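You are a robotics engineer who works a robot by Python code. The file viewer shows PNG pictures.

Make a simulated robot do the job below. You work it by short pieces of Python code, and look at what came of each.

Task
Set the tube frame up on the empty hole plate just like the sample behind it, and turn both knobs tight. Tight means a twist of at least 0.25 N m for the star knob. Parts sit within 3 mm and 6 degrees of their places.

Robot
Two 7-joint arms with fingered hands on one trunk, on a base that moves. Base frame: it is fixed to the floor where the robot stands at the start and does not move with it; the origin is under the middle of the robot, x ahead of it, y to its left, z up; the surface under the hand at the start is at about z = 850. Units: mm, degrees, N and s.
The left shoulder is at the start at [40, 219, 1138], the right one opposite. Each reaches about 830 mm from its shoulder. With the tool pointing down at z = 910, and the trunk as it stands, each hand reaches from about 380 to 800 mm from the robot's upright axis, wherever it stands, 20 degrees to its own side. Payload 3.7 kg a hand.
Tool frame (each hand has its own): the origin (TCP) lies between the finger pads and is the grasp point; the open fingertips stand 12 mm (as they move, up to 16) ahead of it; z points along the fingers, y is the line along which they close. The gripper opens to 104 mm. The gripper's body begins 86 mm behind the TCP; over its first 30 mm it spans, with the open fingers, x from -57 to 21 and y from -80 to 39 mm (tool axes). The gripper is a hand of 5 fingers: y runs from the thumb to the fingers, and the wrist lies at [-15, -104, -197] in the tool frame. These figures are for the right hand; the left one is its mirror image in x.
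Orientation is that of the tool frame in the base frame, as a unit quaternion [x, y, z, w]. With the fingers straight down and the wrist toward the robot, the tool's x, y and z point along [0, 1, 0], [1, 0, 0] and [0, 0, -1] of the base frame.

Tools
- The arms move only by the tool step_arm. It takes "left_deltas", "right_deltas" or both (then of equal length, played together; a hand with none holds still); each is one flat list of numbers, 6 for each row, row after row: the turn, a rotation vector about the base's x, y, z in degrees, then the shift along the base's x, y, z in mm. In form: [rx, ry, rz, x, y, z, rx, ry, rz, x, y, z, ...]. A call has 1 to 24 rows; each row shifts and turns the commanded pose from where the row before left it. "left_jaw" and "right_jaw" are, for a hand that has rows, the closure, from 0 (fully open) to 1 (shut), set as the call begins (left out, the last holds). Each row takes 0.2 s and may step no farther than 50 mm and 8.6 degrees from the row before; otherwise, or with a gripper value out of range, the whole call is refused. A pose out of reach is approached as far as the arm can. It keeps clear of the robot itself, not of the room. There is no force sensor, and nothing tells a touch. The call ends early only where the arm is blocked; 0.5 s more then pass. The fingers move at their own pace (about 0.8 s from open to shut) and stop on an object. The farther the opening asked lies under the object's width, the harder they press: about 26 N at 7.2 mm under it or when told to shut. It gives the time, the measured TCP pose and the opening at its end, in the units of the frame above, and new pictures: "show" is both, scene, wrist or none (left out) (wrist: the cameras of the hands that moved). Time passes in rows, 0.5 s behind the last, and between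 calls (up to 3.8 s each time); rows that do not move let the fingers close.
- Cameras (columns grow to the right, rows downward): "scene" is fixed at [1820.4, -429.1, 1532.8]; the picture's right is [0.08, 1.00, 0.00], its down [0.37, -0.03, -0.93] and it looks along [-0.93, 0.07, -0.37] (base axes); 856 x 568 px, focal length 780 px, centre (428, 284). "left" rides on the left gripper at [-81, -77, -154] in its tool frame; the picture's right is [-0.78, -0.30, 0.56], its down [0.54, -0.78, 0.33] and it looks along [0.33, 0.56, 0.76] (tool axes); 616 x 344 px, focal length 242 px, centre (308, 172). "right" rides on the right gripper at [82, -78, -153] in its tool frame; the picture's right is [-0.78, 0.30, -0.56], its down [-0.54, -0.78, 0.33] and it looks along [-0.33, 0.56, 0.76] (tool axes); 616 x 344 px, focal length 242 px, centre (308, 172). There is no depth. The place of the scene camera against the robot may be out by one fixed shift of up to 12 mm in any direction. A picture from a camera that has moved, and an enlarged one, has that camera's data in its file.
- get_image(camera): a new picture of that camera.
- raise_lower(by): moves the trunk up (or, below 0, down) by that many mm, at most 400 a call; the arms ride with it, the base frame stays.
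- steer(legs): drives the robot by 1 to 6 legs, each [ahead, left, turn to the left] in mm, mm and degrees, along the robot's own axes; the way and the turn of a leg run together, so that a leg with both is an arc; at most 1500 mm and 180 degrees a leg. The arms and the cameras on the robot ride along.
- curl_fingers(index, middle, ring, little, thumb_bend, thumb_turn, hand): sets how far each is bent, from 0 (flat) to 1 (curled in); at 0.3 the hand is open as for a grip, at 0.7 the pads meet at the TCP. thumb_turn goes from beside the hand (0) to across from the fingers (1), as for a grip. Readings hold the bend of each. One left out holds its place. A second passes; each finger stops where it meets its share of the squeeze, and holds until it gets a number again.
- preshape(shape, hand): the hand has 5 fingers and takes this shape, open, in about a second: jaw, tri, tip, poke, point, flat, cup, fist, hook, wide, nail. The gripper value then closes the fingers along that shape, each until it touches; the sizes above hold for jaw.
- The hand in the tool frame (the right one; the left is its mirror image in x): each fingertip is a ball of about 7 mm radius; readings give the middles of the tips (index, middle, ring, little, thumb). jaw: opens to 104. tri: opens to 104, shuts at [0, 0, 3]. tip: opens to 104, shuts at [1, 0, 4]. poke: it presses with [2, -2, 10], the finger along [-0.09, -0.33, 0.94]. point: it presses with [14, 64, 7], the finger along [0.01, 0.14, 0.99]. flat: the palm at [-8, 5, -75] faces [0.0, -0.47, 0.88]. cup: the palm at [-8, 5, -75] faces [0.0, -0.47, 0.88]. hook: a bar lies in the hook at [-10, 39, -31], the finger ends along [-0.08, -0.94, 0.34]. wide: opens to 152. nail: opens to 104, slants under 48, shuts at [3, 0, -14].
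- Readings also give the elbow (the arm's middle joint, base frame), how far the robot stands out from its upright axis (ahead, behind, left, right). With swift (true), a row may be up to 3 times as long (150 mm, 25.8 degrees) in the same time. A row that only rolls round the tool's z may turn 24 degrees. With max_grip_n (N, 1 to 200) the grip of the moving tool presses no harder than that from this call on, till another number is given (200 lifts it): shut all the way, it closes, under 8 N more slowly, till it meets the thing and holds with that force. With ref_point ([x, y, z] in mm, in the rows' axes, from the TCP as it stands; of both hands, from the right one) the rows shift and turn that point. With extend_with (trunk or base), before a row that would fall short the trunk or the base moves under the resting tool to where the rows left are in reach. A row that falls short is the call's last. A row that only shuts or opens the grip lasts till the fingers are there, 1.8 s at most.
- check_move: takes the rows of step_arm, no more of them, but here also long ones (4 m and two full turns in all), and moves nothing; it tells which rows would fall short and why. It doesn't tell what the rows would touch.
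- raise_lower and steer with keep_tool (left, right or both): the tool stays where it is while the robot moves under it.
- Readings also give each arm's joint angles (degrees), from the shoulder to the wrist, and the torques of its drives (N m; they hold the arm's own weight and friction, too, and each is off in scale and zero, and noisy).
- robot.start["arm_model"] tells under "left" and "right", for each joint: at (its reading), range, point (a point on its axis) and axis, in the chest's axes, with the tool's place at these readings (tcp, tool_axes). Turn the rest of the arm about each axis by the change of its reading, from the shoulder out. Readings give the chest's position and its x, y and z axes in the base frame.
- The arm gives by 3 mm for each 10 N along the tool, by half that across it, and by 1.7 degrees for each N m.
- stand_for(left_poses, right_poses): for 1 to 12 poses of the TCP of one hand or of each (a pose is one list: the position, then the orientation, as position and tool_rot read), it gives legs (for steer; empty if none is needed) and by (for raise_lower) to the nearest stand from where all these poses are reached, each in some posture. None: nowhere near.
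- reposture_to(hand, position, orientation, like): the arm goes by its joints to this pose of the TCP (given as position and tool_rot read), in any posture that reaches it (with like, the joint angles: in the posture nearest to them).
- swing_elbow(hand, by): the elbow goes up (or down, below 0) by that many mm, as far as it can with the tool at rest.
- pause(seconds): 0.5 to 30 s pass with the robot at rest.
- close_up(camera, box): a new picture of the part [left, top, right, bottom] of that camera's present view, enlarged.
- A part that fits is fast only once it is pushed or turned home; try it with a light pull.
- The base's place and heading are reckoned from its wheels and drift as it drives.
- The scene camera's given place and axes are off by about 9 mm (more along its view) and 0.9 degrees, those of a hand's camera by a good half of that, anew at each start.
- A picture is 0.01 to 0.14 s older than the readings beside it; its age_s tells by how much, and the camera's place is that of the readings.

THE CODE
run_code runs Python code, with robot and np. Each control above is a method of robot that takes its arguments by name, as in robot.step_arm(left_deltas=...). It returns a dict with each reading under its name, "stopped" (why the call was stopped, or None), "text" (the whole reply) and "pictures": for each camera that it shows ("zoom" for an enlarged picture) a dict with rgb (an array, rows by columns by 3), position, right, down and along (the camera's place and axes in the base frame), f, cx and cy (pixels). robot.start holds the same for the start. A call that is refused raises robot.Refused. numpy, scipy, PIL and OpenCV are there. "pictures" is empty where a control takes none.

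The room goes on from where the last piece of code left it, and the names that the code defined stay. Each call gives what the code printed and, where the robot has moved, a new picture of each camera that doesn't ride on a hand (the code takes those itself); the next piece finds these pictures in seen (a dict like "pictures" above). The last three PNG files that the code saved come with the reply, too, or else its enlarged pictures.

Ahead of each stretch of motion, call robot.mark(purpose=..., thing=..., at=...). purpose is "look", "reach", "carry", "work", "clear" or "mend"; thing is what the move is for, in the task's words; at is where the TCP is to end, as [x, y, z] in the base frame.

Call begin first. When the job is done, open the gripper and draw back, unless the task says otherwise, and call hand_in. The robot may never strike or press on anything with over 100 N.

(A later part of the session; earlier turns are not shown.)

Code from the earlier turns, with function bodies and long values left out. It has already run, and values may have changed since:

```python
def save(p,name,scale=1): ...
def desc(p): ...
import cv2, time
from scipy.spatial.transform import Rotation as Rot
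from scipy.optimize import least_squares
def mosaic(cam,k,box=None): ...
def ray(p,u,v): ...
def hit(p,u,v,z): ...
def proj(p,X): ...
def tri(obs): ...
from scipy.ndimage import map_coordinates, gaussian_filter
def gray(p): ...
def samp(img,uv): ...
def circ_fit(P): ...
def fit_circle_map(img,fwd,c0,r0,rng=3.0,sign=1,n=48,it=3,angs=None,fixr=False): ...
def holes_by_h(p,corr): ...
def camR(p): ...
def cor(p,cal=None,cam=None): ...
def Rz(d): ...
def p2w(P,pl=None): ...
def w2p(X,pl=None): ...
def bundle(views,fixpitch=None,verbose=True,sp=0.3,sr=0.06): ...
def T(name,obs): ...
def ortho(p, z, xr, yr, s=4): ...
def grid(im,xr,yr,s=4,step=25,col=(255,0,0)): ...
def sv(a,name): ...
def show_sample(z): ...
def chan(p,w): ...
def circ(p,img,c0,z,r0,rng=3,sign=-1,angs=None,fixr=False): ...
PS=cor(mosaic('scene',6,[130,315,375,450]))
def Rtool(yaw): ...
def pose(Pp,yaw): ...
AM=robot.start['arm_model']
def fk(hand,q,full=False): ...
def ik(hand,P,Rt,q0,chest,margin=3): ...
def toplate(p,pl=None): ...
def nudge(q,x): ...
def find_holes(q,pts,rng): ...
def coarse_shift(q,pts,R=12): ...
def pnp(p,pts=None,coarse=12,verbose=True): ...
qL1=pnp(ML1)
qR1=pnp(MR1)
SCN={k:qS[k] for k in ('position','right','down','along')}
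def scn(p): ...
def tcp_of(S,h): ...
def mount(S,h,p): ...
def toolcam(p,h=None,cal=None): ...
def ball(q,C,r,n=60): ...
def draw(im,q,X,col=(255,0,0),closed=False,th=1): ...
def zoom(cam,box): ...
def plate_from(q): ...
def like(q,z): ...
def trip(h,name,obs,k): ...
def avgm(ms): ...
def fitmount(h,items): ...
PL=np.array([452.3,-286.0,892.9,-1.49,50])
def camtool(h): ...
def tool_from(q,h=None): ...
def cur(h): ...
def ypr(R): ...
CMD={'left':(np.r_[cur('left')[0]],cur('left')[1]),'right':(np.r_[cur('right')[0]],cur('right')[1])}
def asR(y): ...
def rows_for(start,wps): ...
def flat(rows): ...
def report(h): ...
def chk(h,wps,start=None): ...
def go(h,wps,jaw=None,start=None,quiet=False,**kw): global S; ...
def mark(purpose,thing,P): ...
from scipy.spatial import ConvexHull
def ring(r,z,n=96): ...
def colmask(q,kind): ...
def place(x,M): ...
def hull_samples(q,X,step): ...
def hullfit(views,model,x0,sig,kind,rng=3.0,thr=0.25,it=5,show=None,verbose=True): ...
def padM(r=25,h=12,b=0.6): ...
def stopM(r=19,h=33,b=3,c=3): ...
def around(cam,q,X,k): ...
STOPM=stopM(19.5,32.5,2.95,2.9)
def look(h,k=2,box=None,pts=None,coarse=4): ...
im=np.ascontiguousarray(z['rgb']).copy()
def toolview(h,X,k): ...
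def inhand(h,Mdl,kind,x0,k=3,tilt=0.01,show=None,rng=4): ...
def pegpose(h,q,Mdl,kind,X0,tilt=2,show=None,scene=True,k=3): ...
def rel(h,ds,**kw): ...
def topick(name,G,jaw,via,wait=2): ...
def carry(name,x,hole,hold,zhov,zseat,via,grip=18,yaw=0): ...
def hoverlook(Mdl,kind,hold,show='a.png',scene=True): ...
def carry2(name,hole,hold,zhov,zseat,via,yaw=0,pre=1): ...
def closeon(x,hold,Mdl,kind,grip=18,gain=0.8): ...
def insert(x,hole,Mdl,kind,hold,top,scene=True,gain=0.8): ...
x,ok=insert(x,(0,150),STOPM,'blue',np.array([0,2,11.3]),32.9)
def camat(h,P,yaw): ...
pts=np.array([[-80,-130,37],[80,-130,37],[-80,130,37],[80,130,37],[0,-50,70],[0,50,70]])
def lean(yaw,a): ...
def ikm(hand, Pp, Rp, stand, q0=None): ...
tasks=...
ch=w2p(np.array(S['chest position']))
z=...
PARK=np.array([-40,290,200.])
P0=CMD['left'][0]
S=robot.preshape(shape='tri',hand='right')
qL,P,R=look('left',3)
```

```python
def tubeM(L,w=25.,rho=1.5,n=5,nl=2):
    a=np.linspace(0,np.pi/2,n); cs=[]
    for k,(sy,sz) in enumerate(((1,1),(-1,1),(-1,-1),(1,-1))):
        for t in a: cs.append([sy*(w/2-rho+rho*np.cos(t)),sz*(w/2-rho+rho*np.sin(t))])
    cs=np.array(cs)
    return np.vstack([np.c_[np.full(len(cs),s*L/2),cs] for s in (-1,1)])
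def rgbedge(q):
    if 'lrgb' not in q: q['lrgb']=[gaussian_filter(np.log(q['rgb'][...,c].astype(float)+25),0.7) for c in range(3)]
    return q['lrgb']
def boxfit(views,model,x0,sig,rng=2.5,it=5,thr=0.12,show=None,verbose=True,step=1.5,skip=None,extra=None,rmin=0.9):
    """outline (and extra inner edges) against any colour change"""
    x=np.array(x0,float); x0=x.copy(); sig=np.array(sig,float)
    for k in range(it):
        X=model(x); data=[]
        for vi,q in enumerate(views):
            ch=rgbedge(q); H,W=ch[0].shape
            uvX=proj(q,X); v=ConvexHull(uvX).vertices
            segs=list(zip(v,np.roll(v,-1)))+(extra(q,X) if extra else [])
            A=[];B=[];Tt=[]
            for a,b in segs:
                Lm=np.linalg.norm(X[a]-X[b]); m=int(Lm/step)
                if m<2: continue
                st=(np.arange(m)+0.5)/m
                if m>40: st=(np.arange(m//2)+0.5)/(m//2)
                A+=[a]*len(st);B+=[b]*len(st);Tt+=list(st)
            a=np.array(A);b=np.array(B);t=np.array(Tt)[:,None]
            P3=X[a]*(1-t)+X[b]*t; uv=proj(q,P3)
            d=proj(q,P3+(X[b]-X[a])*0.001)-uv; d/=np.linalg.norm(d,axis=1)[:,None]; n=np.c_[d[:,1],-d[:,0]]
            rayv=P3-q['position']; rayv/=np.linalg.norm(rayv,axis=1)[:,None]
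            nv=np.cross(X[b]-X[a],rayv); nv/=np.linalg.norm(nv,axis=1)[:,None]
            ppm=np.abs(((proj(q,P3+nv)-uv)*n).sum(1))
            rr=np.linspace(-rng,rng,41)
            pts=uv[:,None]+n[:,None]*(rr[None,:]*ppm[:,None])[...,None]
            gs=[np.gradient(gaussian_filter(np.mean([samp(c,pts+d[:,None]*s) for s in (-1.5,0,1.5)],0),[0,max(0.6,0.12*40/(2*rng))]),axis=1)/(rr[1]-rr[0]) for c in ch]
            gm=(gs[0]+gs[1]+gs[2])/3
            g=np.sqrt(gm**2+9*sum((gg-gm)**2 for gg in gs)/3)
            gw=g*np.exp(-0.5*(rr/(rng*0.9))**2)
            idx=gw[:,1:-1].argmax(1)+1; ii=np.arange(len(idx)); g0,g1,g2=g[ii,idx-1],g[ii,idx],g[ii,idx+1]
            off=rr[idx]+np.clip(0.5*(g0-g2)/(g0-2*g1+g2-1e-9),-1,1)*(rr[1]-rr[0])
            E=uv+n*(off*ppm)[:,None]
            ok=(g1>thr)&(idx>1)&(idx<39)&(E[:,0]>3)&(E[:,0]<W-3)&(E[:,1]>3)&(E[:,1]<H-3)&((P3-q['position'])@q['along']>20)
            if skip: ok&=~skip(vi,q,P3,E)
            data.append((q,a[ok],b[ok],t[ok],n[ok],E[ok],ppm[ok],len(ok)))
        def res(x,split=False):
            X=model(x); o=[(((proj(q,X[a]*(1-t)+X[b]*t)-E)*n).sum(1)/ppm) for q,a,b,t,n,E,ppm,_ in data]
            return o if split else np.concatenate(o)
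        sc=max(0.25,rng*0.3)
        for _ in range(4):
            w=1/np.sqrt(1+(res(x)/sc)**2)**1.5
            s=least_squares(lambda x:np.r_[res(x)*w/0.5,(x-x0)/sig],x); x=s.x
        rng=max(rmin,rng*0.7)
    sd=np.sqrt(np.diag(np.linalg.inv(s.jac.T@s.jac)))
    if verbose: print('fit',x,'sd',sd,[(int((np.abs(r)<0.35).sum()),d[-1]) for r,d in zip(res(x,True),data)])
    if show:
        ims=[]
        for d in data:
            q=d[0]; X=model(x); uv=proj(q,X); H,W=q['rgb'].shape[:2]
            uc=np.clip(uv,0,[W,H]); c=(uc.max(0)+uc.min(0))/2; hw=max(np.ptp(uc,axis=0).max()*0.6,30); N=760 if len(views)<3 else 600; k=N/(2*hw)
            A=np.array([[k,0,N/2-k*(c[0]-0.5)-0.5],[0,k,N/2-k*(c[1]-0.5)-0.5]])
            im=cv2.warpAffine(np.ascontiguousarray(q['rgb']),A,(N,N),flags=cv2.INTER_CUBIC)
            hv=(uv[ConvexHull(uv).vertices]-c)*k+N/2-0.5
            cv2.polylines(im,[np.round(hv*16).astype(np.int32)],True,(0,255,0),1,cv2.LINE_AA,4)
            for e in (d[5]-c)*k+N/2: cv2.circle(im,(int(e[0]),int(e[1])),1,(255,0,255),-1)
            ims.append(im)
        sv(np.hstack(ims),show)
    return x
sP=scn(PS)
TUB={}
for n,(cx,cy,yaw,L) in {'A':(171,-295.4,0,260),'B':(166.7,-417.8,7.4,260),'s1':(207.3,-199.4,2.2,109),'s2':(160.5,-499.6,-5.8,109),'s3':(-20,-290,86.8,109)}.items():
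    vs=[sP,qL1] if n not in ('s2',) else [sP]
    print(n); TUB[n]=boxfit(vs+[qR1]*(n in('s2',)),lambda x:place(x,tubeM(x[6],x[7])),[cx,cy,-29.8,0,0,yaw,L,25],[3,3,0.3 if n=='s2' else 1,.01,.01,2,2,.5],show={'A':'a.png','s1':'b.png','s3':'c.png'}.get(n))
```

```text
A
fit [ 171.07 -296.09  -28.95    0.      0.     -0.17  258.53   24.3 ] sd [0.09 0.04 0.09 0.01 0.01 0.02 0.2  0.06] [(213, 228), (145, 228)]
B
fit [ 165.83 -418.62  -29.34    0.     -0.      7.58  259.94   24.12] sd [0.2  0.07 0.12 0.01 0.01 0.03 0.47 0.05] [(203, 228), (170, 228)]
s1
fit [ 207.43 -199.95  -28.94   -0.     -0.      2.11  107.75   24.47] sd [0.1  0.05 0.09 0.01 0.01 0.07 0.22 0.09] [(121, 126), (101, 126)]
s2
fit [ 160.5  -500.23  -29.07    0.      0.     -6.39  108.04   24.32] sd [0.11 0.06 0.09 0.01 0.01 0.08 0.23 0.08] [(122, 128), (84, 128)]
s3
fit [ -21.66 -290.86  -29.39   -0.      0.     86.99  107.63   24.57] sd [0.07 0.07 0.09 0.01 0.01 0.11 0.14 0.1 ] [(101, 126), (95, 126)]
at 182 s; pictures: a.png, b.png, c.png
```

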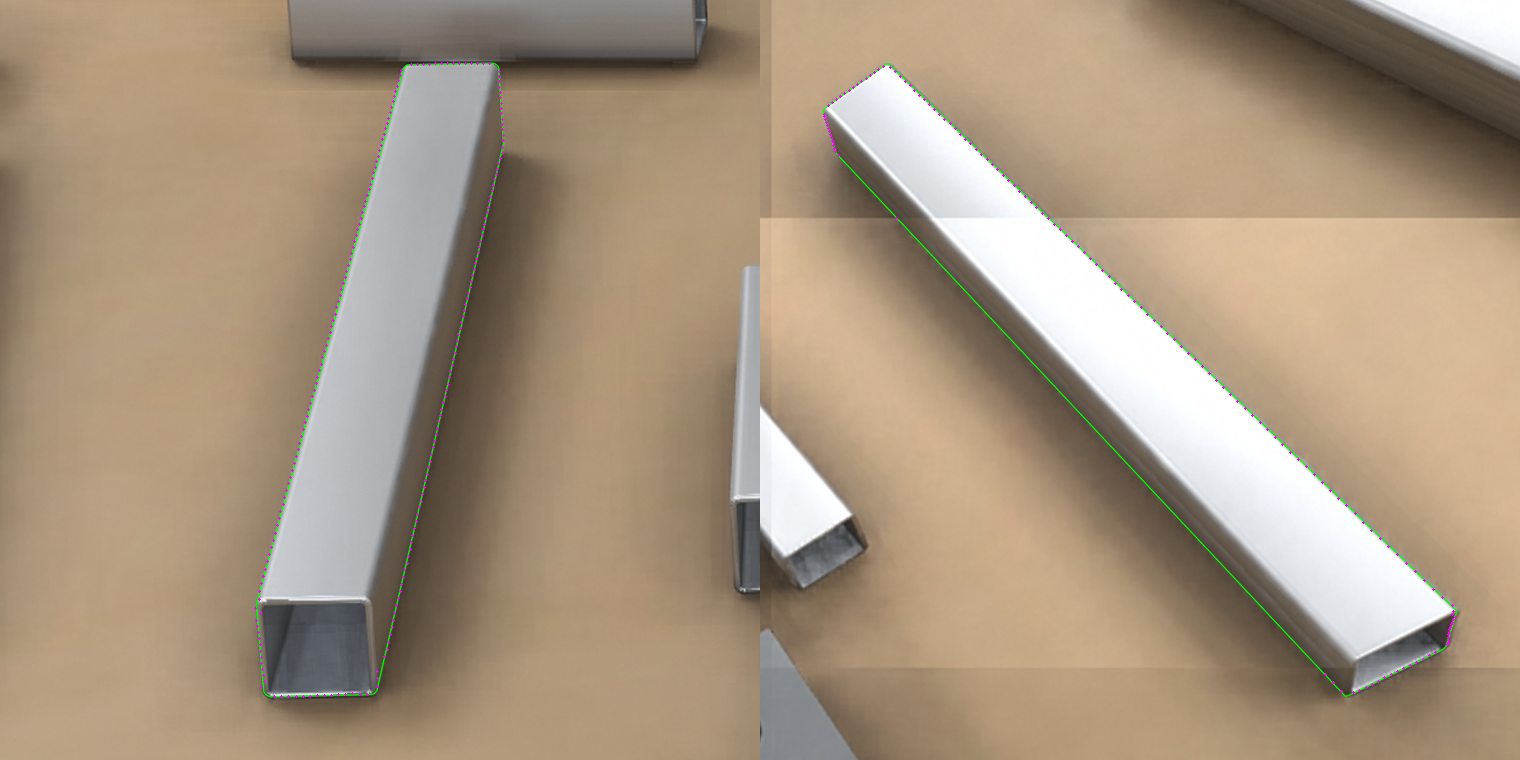

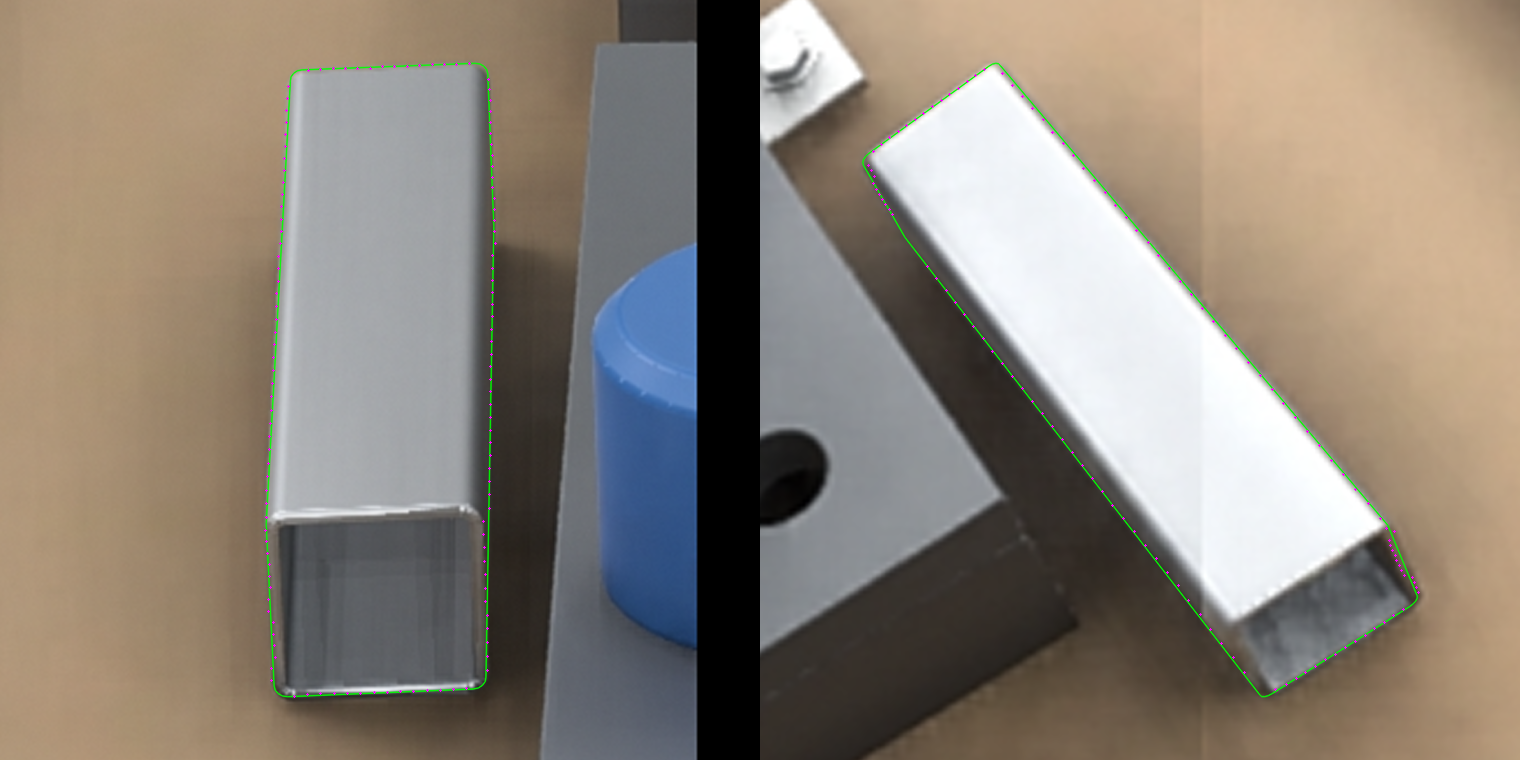

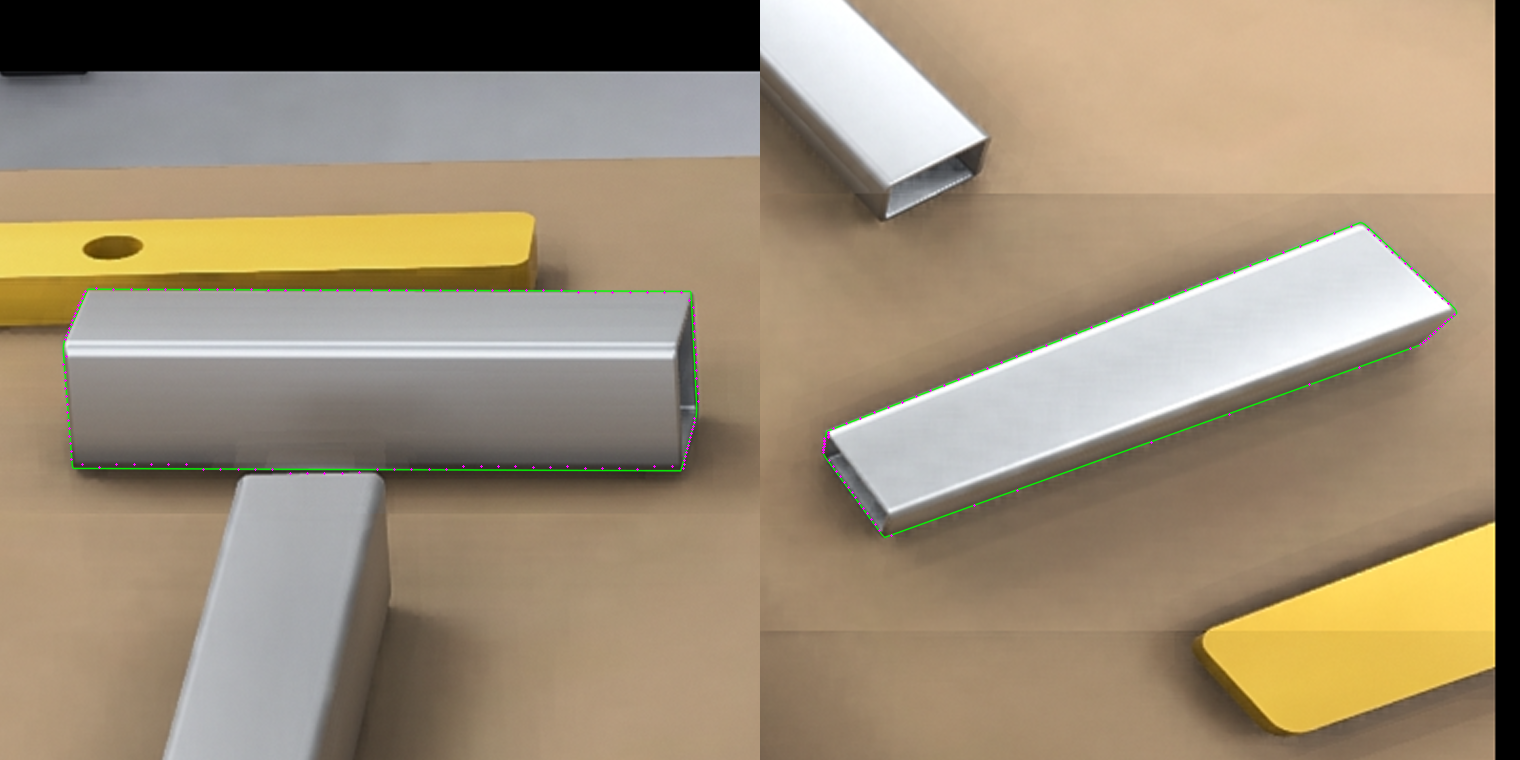

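```python
TL_=tubeM(259.5,25,2.3); TS_=tubeM(108,25,2.3)
CMD['right']=cur('right')
w=[((50,-385,165),-42,48),((158,-305,75),-86,48),((171,-296,30),-90.2,25),((171,-296,8),-90.2,12)]
r=chk('right',w)
assert 'every row is in reach' in r['text']
mark('reach','long tube 1',(171,-296,-22.3))
go('right',w,jaw=0.56)
qR,P,R=look('right',2); save(qR,'a.png')
```

```text
16 rows: every row is in reach
right fingertips at the last pose, as now bent (base frame): [[621.0, -644.0, 899.0], [603.0, -645.0, 898.0], [589.0, -578.0, 954.0], [577.0, -576.0, 959.0], [616.0, -527.0, 900.0]]
right t 186.3 at [ 169.72 -298.49    7.8 ] [-90.    -0.34  -0.12] cmd [ 171. -296.    8.] [-90.2   0.    0. ] gap 45.8 stopped None
   q [83.4, 19.0, -88.5, 50.7, 53.9, -105.7, 120.5] tq [27.8, 1.74, 2.75, 0.33, -0.51, -0.28, -0.05] chest z 1158.2
   tips [[8.9, 30.2, 3.8], [-8.0, 30.5, 4.2], [-25.0, -7.6, -55.4], [-35.8, -7.8, -62.5], [-0.3, -31.2, 2.9]]
few holes 0
tool by holes [ 170.19 -298.96    9.1 ] [-90.06  -0.36  -0.19]
at 186 s; pictures: scene, a.png
```

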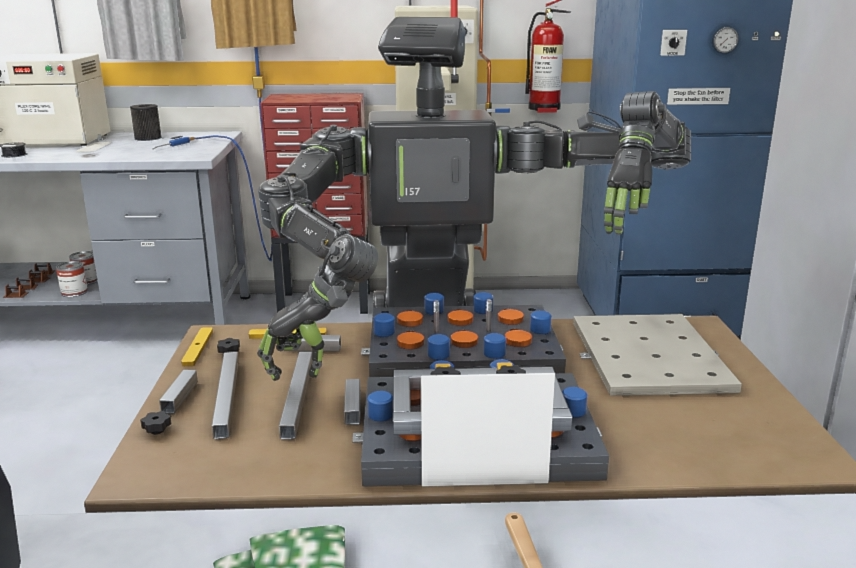

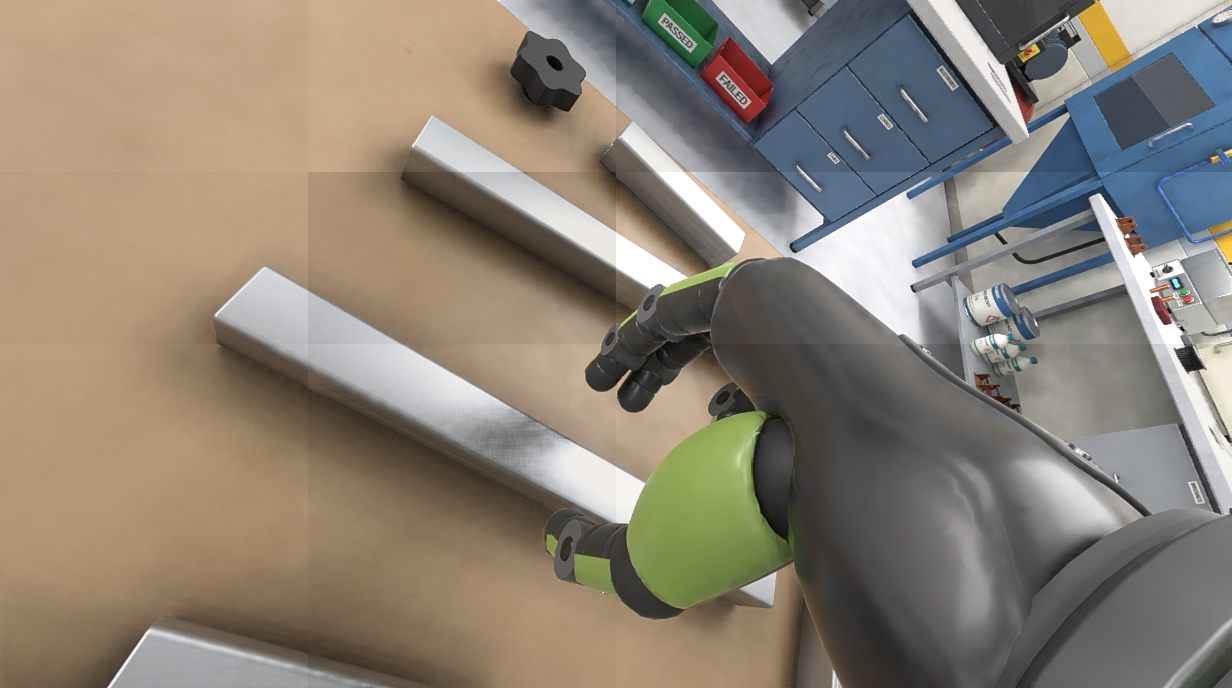

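```python
def handmask(h,q):
    """pixels covered by the hand itself (rough polygon in the 616x344 view)"""
    poly=np.array([(616,344),(616,250),(560,252),(452,165),(405,130),(370,127),(322,140),(290,180),(292,198),(312,208),(335,200),(330,222),(312,248),(285,252),(270,258),(270,285),(300,300),(330,311),(390,290),(420,344)],float)
    if h=='left': poly[:,0]=616-poly[:,0]
    return poly
from matplotlib.path import Path as MPath
def skipper(hs):
    def f(vi,q,P3,E):
        if q.get('cam') in hs:
            uv=(E-[q['cx'],q['cy']])*241.7/q['f']+[308,172]
            return MPath(handmask(q['cam'],q)).contains_points(uv)
        return np.zeros(len(E),bool)
    return f
xa=boxfit([qR],lambda x:place(x,TL_),TUB['A'][:6],[4,4,4,.05,.05,.5],rng=4,it=6,show='a.png',skip=skipper(['right']))
print('hand relative to tube',P-xa[:3],'-> true hand',TUB['A'][:3]+P-xa[:3])
Pt=TUB['A'][:3]+P-xa[:3]
z=around('scene',SCN,(171,-296,20),6); im=np.ascontiguousarray(z['rgb']).copy()
for t in S['right_fingertips']: draw(im,z,ball(z,Pt+R@np.array(t),7))
sv(im,'b.png')
```

```text
Traceback (most recent call last):
  File "code56", line 7, in <module>
    from matplotlib.path import Path as MPath
ModuleNotFoundError: No module named 'matplotlib'
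at 186 s; pictures: none, as the robot has not moved
```

```python
def skipper(hs):
    def f(vi,q,P3,E):
        if q.get('cam') in hs:
            uv=(E-[q['cx'],q['cy']])*241.7/q['f']+[308,172]
            poly=handmask(q['cam'],q).astype(np.float32)
            return np.array([cv2.pointPolygonTest(poly,(float(u),float(v)),False)>=0 for u,v in uv],bool)
        return np.zeros(len(E),bool)
    return f
xa=boxfit([qR],lambda x:place(x,TL_),TUB['A'][:6],[4,4,4,.05,.05,.5],rng=4,it=6,show='a.png',skip=skipper(['right']))
print('hand relative to tube',P-xa[:3],'-> true hand',TUB['A'][:3]+P-xa[:3])
Pt=TUB['A'][:3]+P-xa[:3]
z=around('scene',SCN,(171,-296,20),6); im=np.ascontiguousarray(z['rgb']).copy()
for t in S['right_fingertips']: draw(im,z,ball(z,Pt+R@np.array(t),7))
sv(im,'b.png')
```

```text
fit [ 170.01 -297.44  -33.15   -0.      0.01   -0.49] sd [0.22 0.16 0.55 0.05 0.05 0.08] [(88, 224)]
hand relative to tube [ 0.18 -1.52 42.25] -> true hand [ 171.25 -297.61   13.3 ]
at 186 s; pictures: a.png, b.png
```

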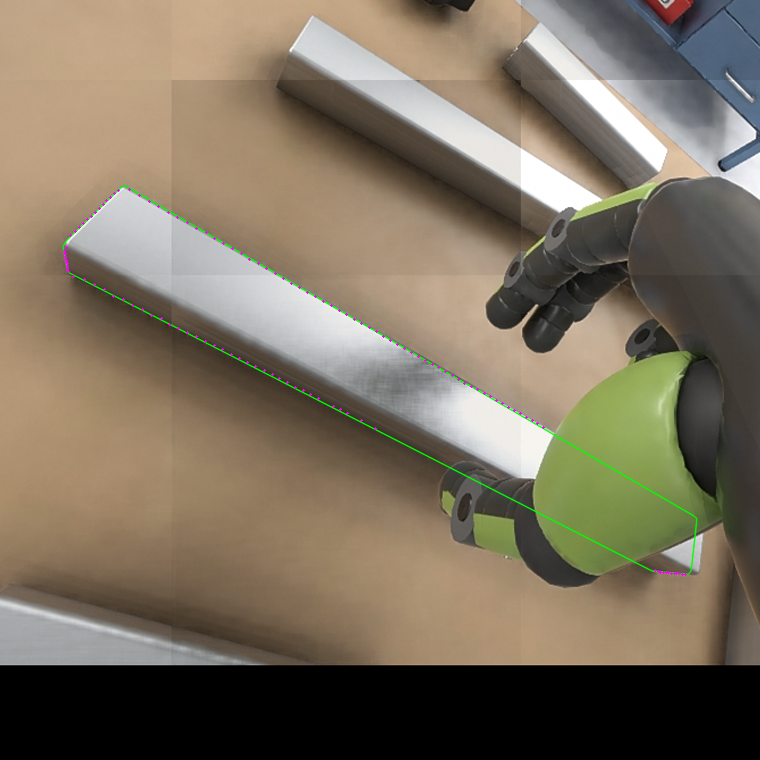

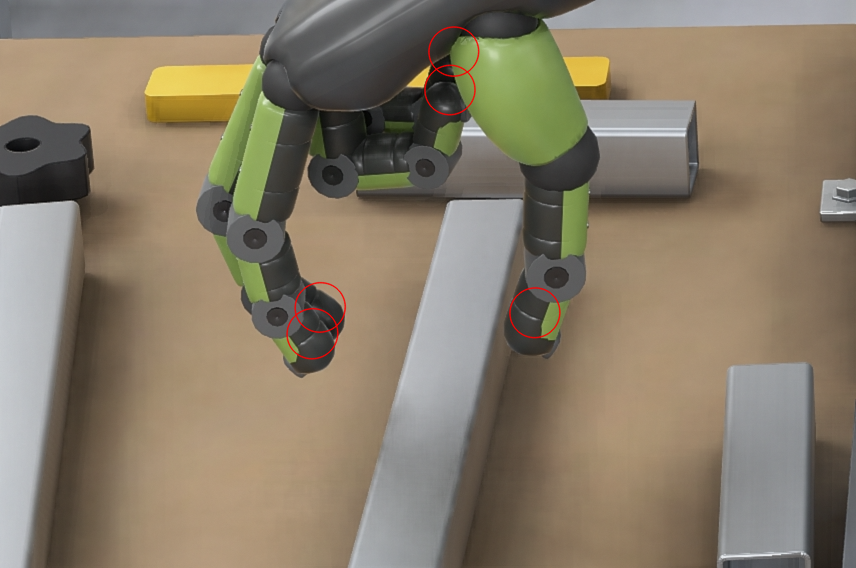

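```python
rel('right',[((0.5,2.1,-20),12),((0.5,2.1,-31.3),6)])
go('right',['w','w','w'],jaw=1)
def readcam(h,k=2):
    return toplate(cor(mosaic(h,k)))
qR=readcam('right'); P,R=tool_from(qR); print(P,ypr(R))
z=around('scene',SCN,(171,-296,-10),5)
xa=boxfit([qR,z],lambda x:place(x,TL_),TUB['A'][:6],[3,3,3,.5,.5,1],rng=2.5,show='a.png',skip=skipper(['right']))
```

```text
right t 187.4 at [ 169.96 -296.18  -21.4 ] [-90.    -0.34  -0.12] cmd [ 171.5 -293.9  -23.3] [-90.2   0.    0. ] gap 45.8 stopped None
   q [81.2, 17.8, -88.4, 49.0, 52.9, -103.8, 121.2] tq [27.35, 1.27, 2.2, -0.18, -0.64, -0.15, -0.09] chest z 1149.1
   tips [[8.9, 30.2, 3.8], [-8.0, 30.5, 4.2], [-25.0, -7.6, -55.4], [-35.8, -7.8, -62.5], [-0.3, -31.2, 2.9]]
right t 189.6 at [ 170.25 -295.87  -21.2 ] [-89.89  -0.46  -0.12] cmd [ 171.5 -293.9  -23.3] [-90.2   0.    0. ] gap 17.4 stopped None
   q [81.3, 17.8, -88.5, 49.0, 52.8, -103.8, 121.2] tq [26.84, 2.18, 2.69, 0.55, -0.45, -0.41, -0.05] chest z 1149.1
   tips [[7.7, 16.1, 3.6], [-8.4, 16.4, 4.3], [-25.1, -7.6, -62.3], [-35.7, -7.2, -68.2], [0.1, -16.7, 3.0]]
[ 170.67 -295.13  -20.6 ] [-89.91  -0.5   -0.26]
fit [ 168.91 -294.22  -28.23    0.1     0.09   -0.52] sd [0.14 0.1  0.24 0.31 0.12 0.06] [(62, 224), (135, 224)]
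at 190 s; pictures: scene, a.png
```

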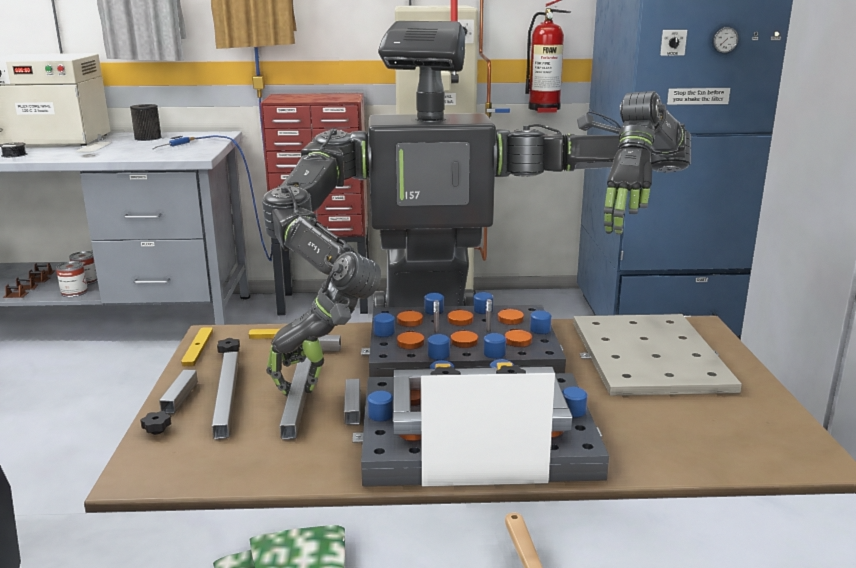

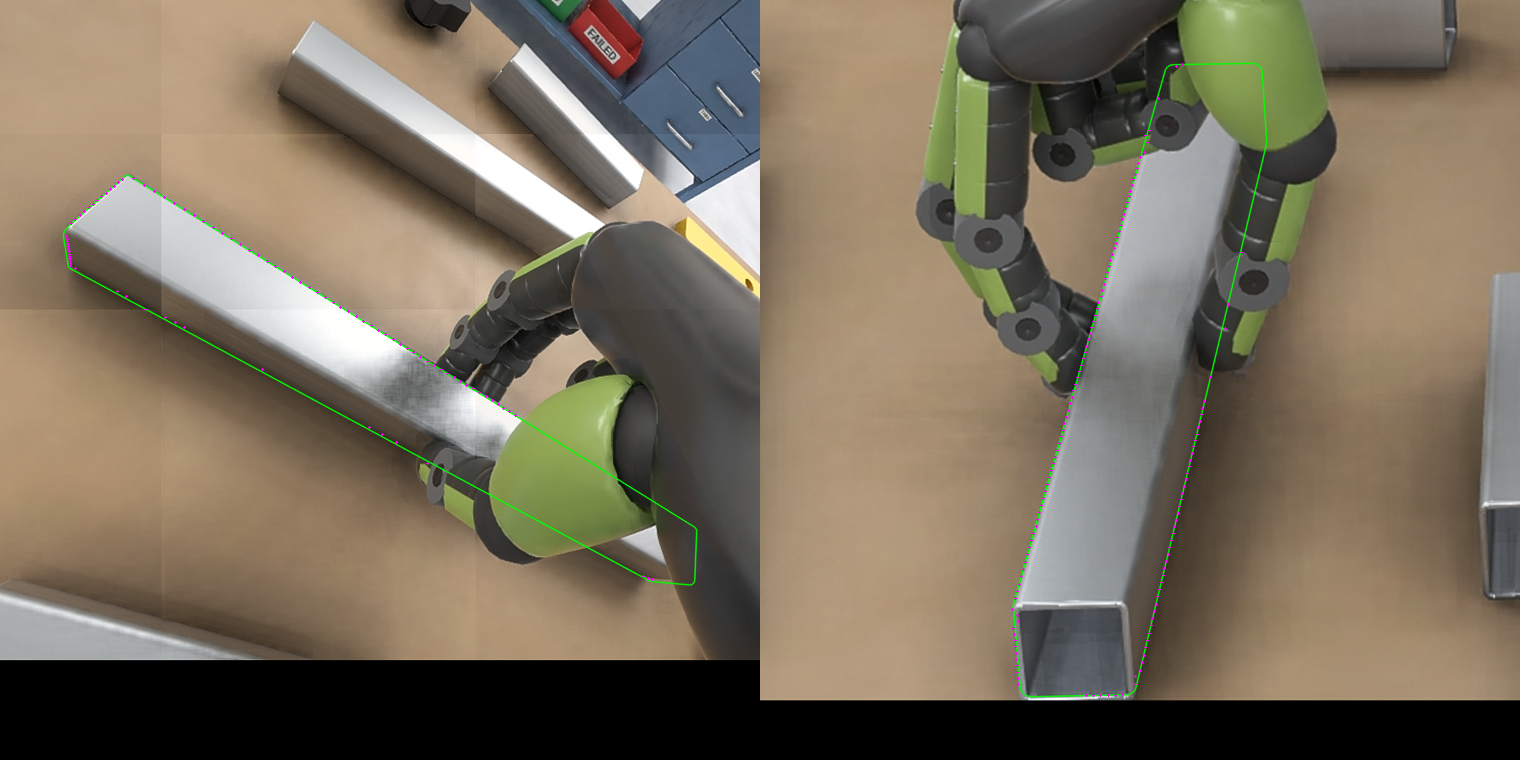

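```python
P0=CMD['right'][0]
w1=[(P0+[0,0,10],None,5),(P0+[0,0,28],None,18)]
w2=[(P0+[-4,4,70],-88,42),((150,-260,102),-72,40),((75,-50,108),-4,40),((63,-6,92),0,28),((62.5,0,56),0,20),((62.5,0,42),0,8)]
r=chk('right',w1+w2); assert 'every row is in reach' in r['text']
mark('carry','long tube 1',(68,0,31.5))
go('right',w1+w2)
qR,P,R=look('right',2); save(qR,'b.png')
z=around('scene',SCN,(62,0,35),4)
qL=pnp(mosaic('left',3,[330,0,616,230]),coarse=3)
xa=boxfit([qR,z,qL],lambda x:place(x,TL_),[*(P+[-0.9,-1,-7.8]),0,0,89.5],[3,3,3,1,1,1.5],rng=3.5,it=6,show='a.png',skip=skipper(['right']))
```

```text
22 rows: every row is in reach
right fingertips at the last pose, as now bent (base frame): [[530.0, -280.0, 932.0], [529.0, -297.0, 932.0], [506.0, -313.0, 998.0], [505.0, -324.0, 1004.0], [497.0, -287.0, 933.0]]
right t 194.6 at [59.61  0.45 41.5 ] [ 0.19 -0.08 -0.08] cmd [62.5  0.  42. ] [0. 0. 0.] gap 16.8 stopped None
   q [92.6, 12.6, -96.1, 95.8, 54.5, -82.1, 89.4] tq [24.68, 0.96, 5.07, -0.92, -0.86, -0.01, 0.01] chest z 1147.8
   tips [[9.2, 15.6, 4.0], [-10.2, 15.8, 4.6], [-25.1, -3.4, -65.8], [-37.6, -4.9, -71.2], [-0.2, -17.6, 2.8]]
pnp right 10 holes; corr [ 1.26 -1.47  1.11 -0.1  -0.07  0.06] sd [0.11 0.13 0.1  0.03 0.03 0.01] rms 0.64
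tool by holes [62.23  0.34 41.17] [ 0.07  0.03 -0.11]
pnp left 15 holes; corr [ 1.39  0.27 -0.17 -0.03  0.06  0.08] sd [0.24 0.27 0.28 0.05 0.04 0.02] rms 0.43
fit [61.65 -1.22 33.23 -0.08  0.36 90.27] sd [0.05 0.08 0.05 0.03 0.35 0.04] [(118, 224), (156, 224), (128, 224)]
at 195 s; pictures: scene, b.png, a.png
```

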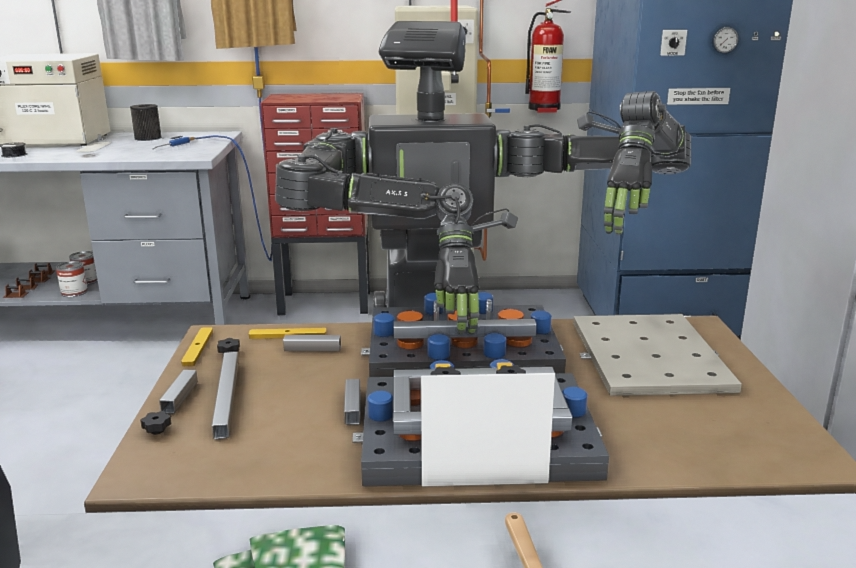

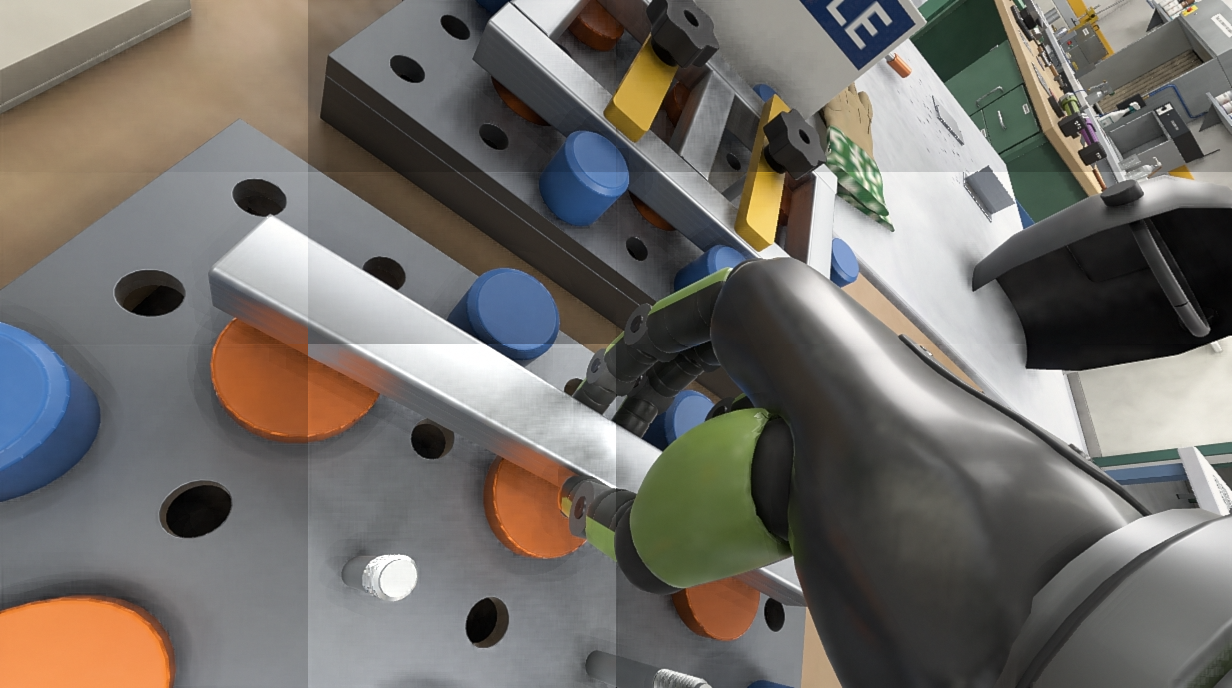

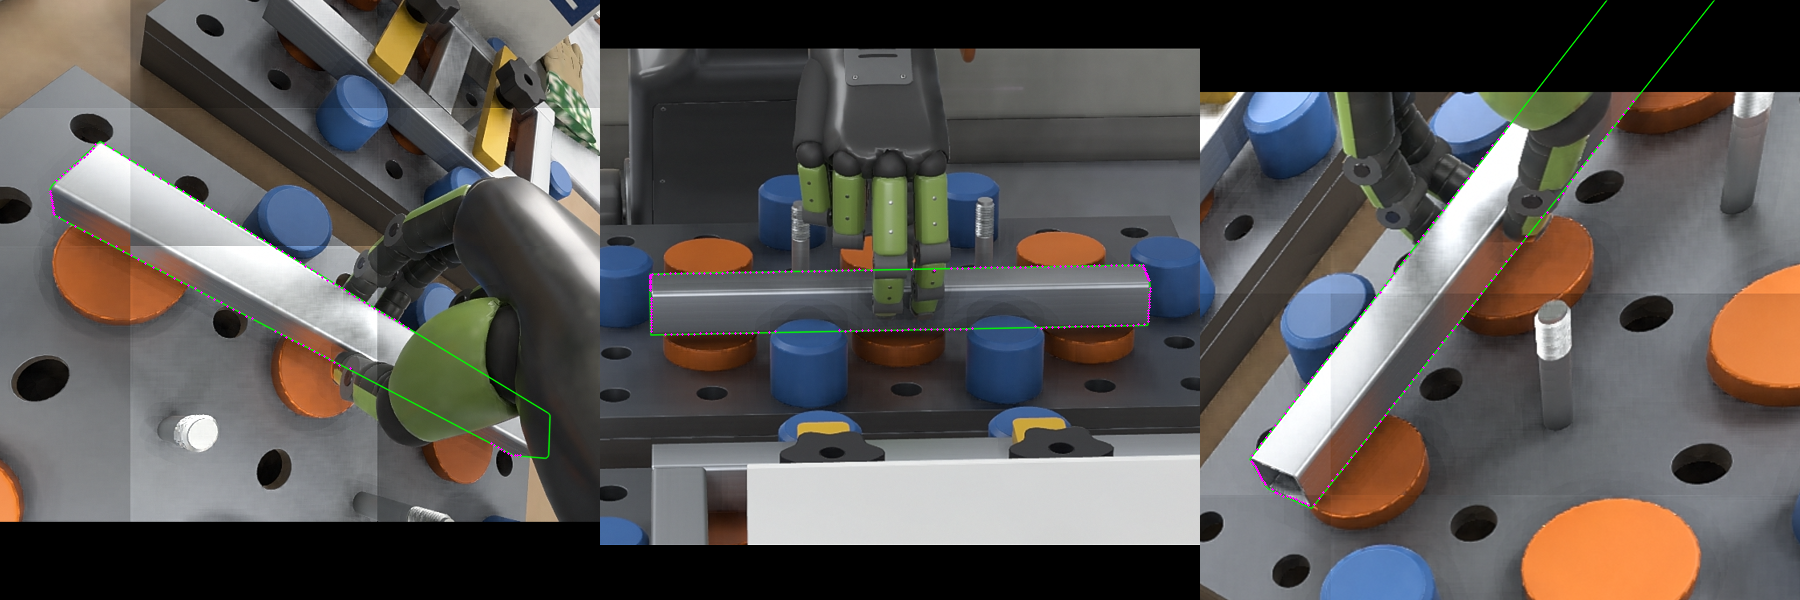

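```python
def relr(h,ds,**kw):
    P0,Rr=CMD[h]
    return go(h,[d if isinstance(d,str) else (P0+np.array(d[0],float),Rz(d[2])@Rr if len(d)>2 else None,d[1]) for d in ds],**kw)
relr('right',[((4.5,1.2,-6),4,-0.25),((6.8,1.2,-7.5),2.5,-0.25),((6.8,1.2,-9.4),2,-0.25)])
def tubelook(Mdl,x0,h='right',sig=(3,3,3,1,1,1.5),rng=2.5,left=True,k=4,show='a.png'):
    q,P,R=look(h,2)
    vs=[q,around('scene',SCN,x0[:3],k)]
    if left: vs.append(pnp(mosaic('left',3,[330,0,616,230]),coarse=3,verbose=False))
    return boxfit(vs,lambda x:place(x,Mdl),x0,sig,rng=rng,it=6,show=show,skip=skipper([h])),P,R
xa,P,R=tubelook(TL_,[68,0,24.6,0,0,90])
```

```text
right t 195.9 at [66.38  1.63 32.7 ] [0.19 0.   0.  ] cmd [69.3  1.2 32.6] [-0.25  0.    0.  ] gap 16.9 stopped None
   q [91.5, 12.2, -96.6, 93.8, 53.7, -80.8, 88.5] tq [24.76, 1.98, 4.52, -1.81, -1.18, 0.14, -0.06] chest z 1148.7
   tips [[9.8, 15.1, 4.5], [-10.4, 15.2, 2.9], [-25.1, -3.4, -65.8], [-37.6, -4.9, -71.2], [-0.2, -17.6, 2.8]]
pnp right 10 holes; corr [ 2.6  -0.59 -1.12 -0.06  0.03  0.06] sd [0.1  0.11 0.09 0.03 0.03 0.01] rms 0.7
tool by holes [69.03  1.12 32.46] [ 0.08  0.05 -0.06]
fit [68.02 -0.48 24.63  0.    0.11 90.05] sd [0.05 0.09 0.05 0.03 0.35 0.04] [(123, 224), (147, 224), (121, 224)]
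at 196 s; pictures: scene, a.png
```

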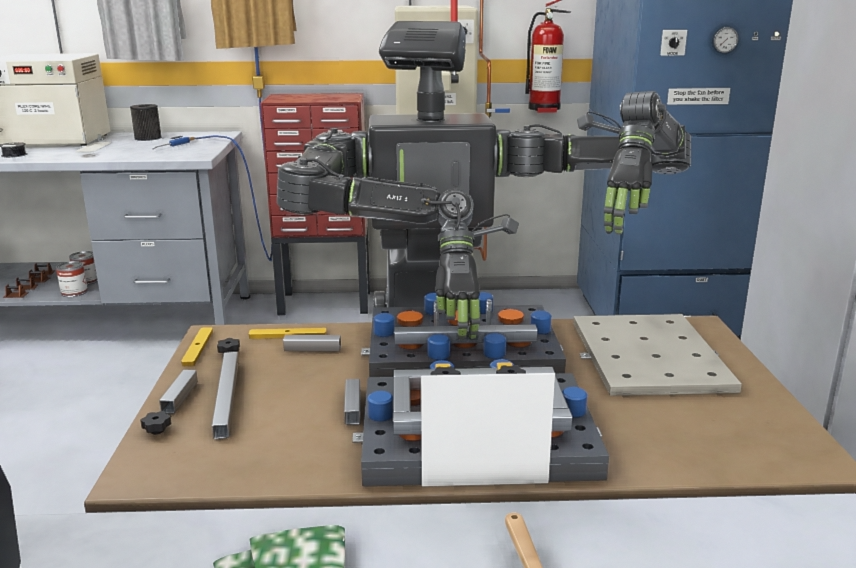

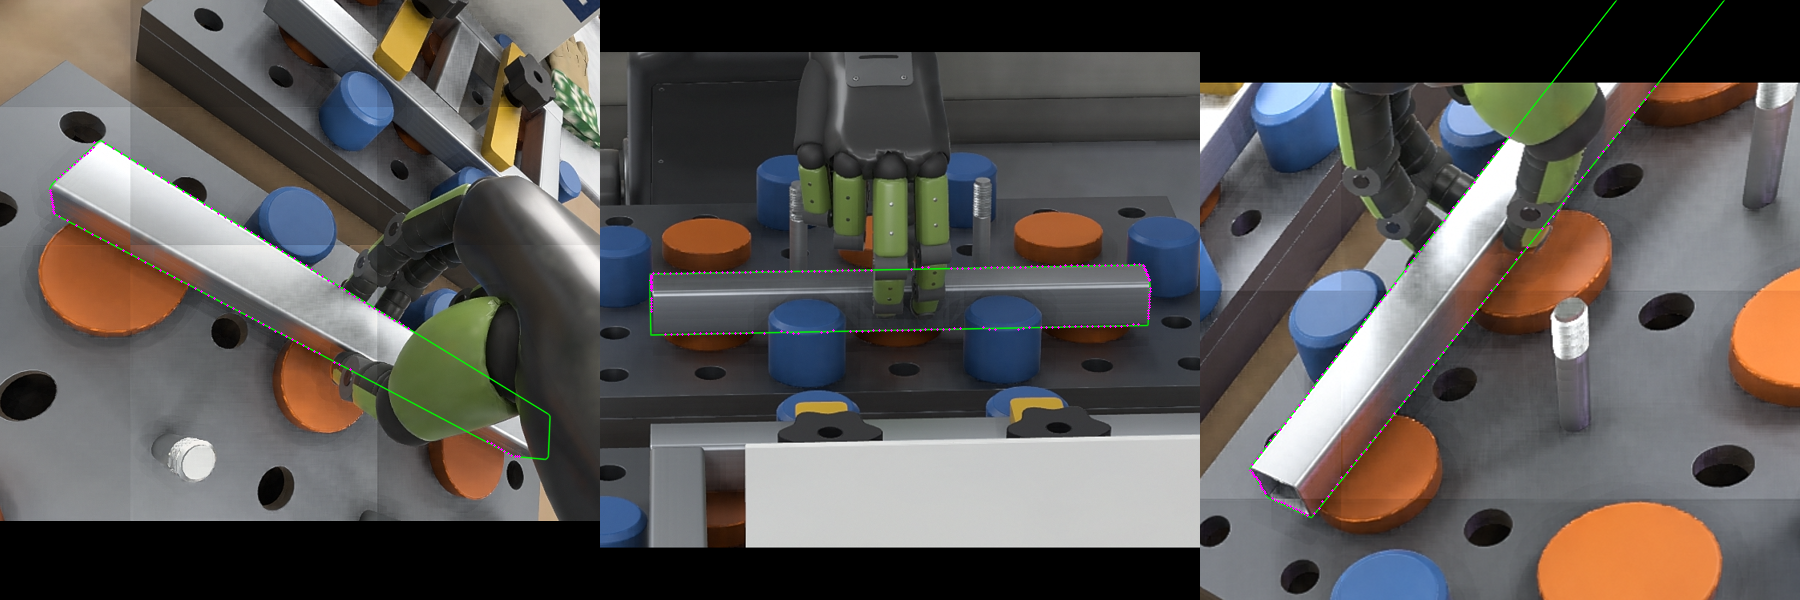

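```python
P0=CMD['right'][0]
OFFR=np.array([-0.6,-1.6,1.8])
G=np.array([165.8,-418.6,-22.0]); C=G-OFFR
w=['w','w','w',(P0+[0,0,22],None,22),(P0+[2,-12,58],-4,40),((120,-250,95),-52,48),(C+[-6,22,85],-78,48),(C+[0,0,45],-82.4,46),(C+[0,0,14],-82.4,31),(C,-82.4,7)]
r=chk('right',w); assert 'every row is in reach' in r['text']
mark('reach','long tube 2',G)
go('right',w,jaw=0.56)
z=around('scene',SCN,(166,-418,-10),5); im=np.ascontiguousarray(z['rgb']).copy(); sv(im,'b.png')
qL=pnp(mosaic('left',3,[330,0,616,230]),coarse=3,verbose=False)
xa=boxfit([qL,around('scene',SCN,(68,0,25),4)],lambda x:place(x,TL_),[68,0,24.6,0,0,90],[3,3,1,.3,.3,1],show='a.png')
```

```text
20 rows: every row is in reach
right fingertips at the last pose, as now bent (base frame): [[618.0, -721.0, 866.0], [598.0, -723.0, 867.0], [581.0, -706.0, 936.0], [569.0, -706.0, 941.0], [605.0, -690.0, 867.0]]
right t 201.7 at [ 166.55 -419.11  -23.  ] [-82.44  -0.11  -0.01] cmd [ 166.4 -417.   -23.8] [-82.4   0.    0. ] gap 46.6 stopped None
   q [85.7, 34.6, -99.2, 57.9, 58.0, -90.7, 111.0] tq [25.97, 1.32, 3.07, -0.78, -0.6, -0.19, -0.05] chest z 1149.8
   tips [[8.6, 30.0, 2.9], [-8.6, 30.0, 4.3], [-24.6, -7.7, -55.8], [-36.2, -8.3, -61.6], [0.0, -31.3, 3.9]]
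fit [68.13 -0.19 24.65  0.01 -0.08 90.04] sd [0.06 0.11 0.05 0.03 0.25 0.05] [(134, 224), (169, 224)]
at 202 s; pictures: scene, b.png, a.png
```

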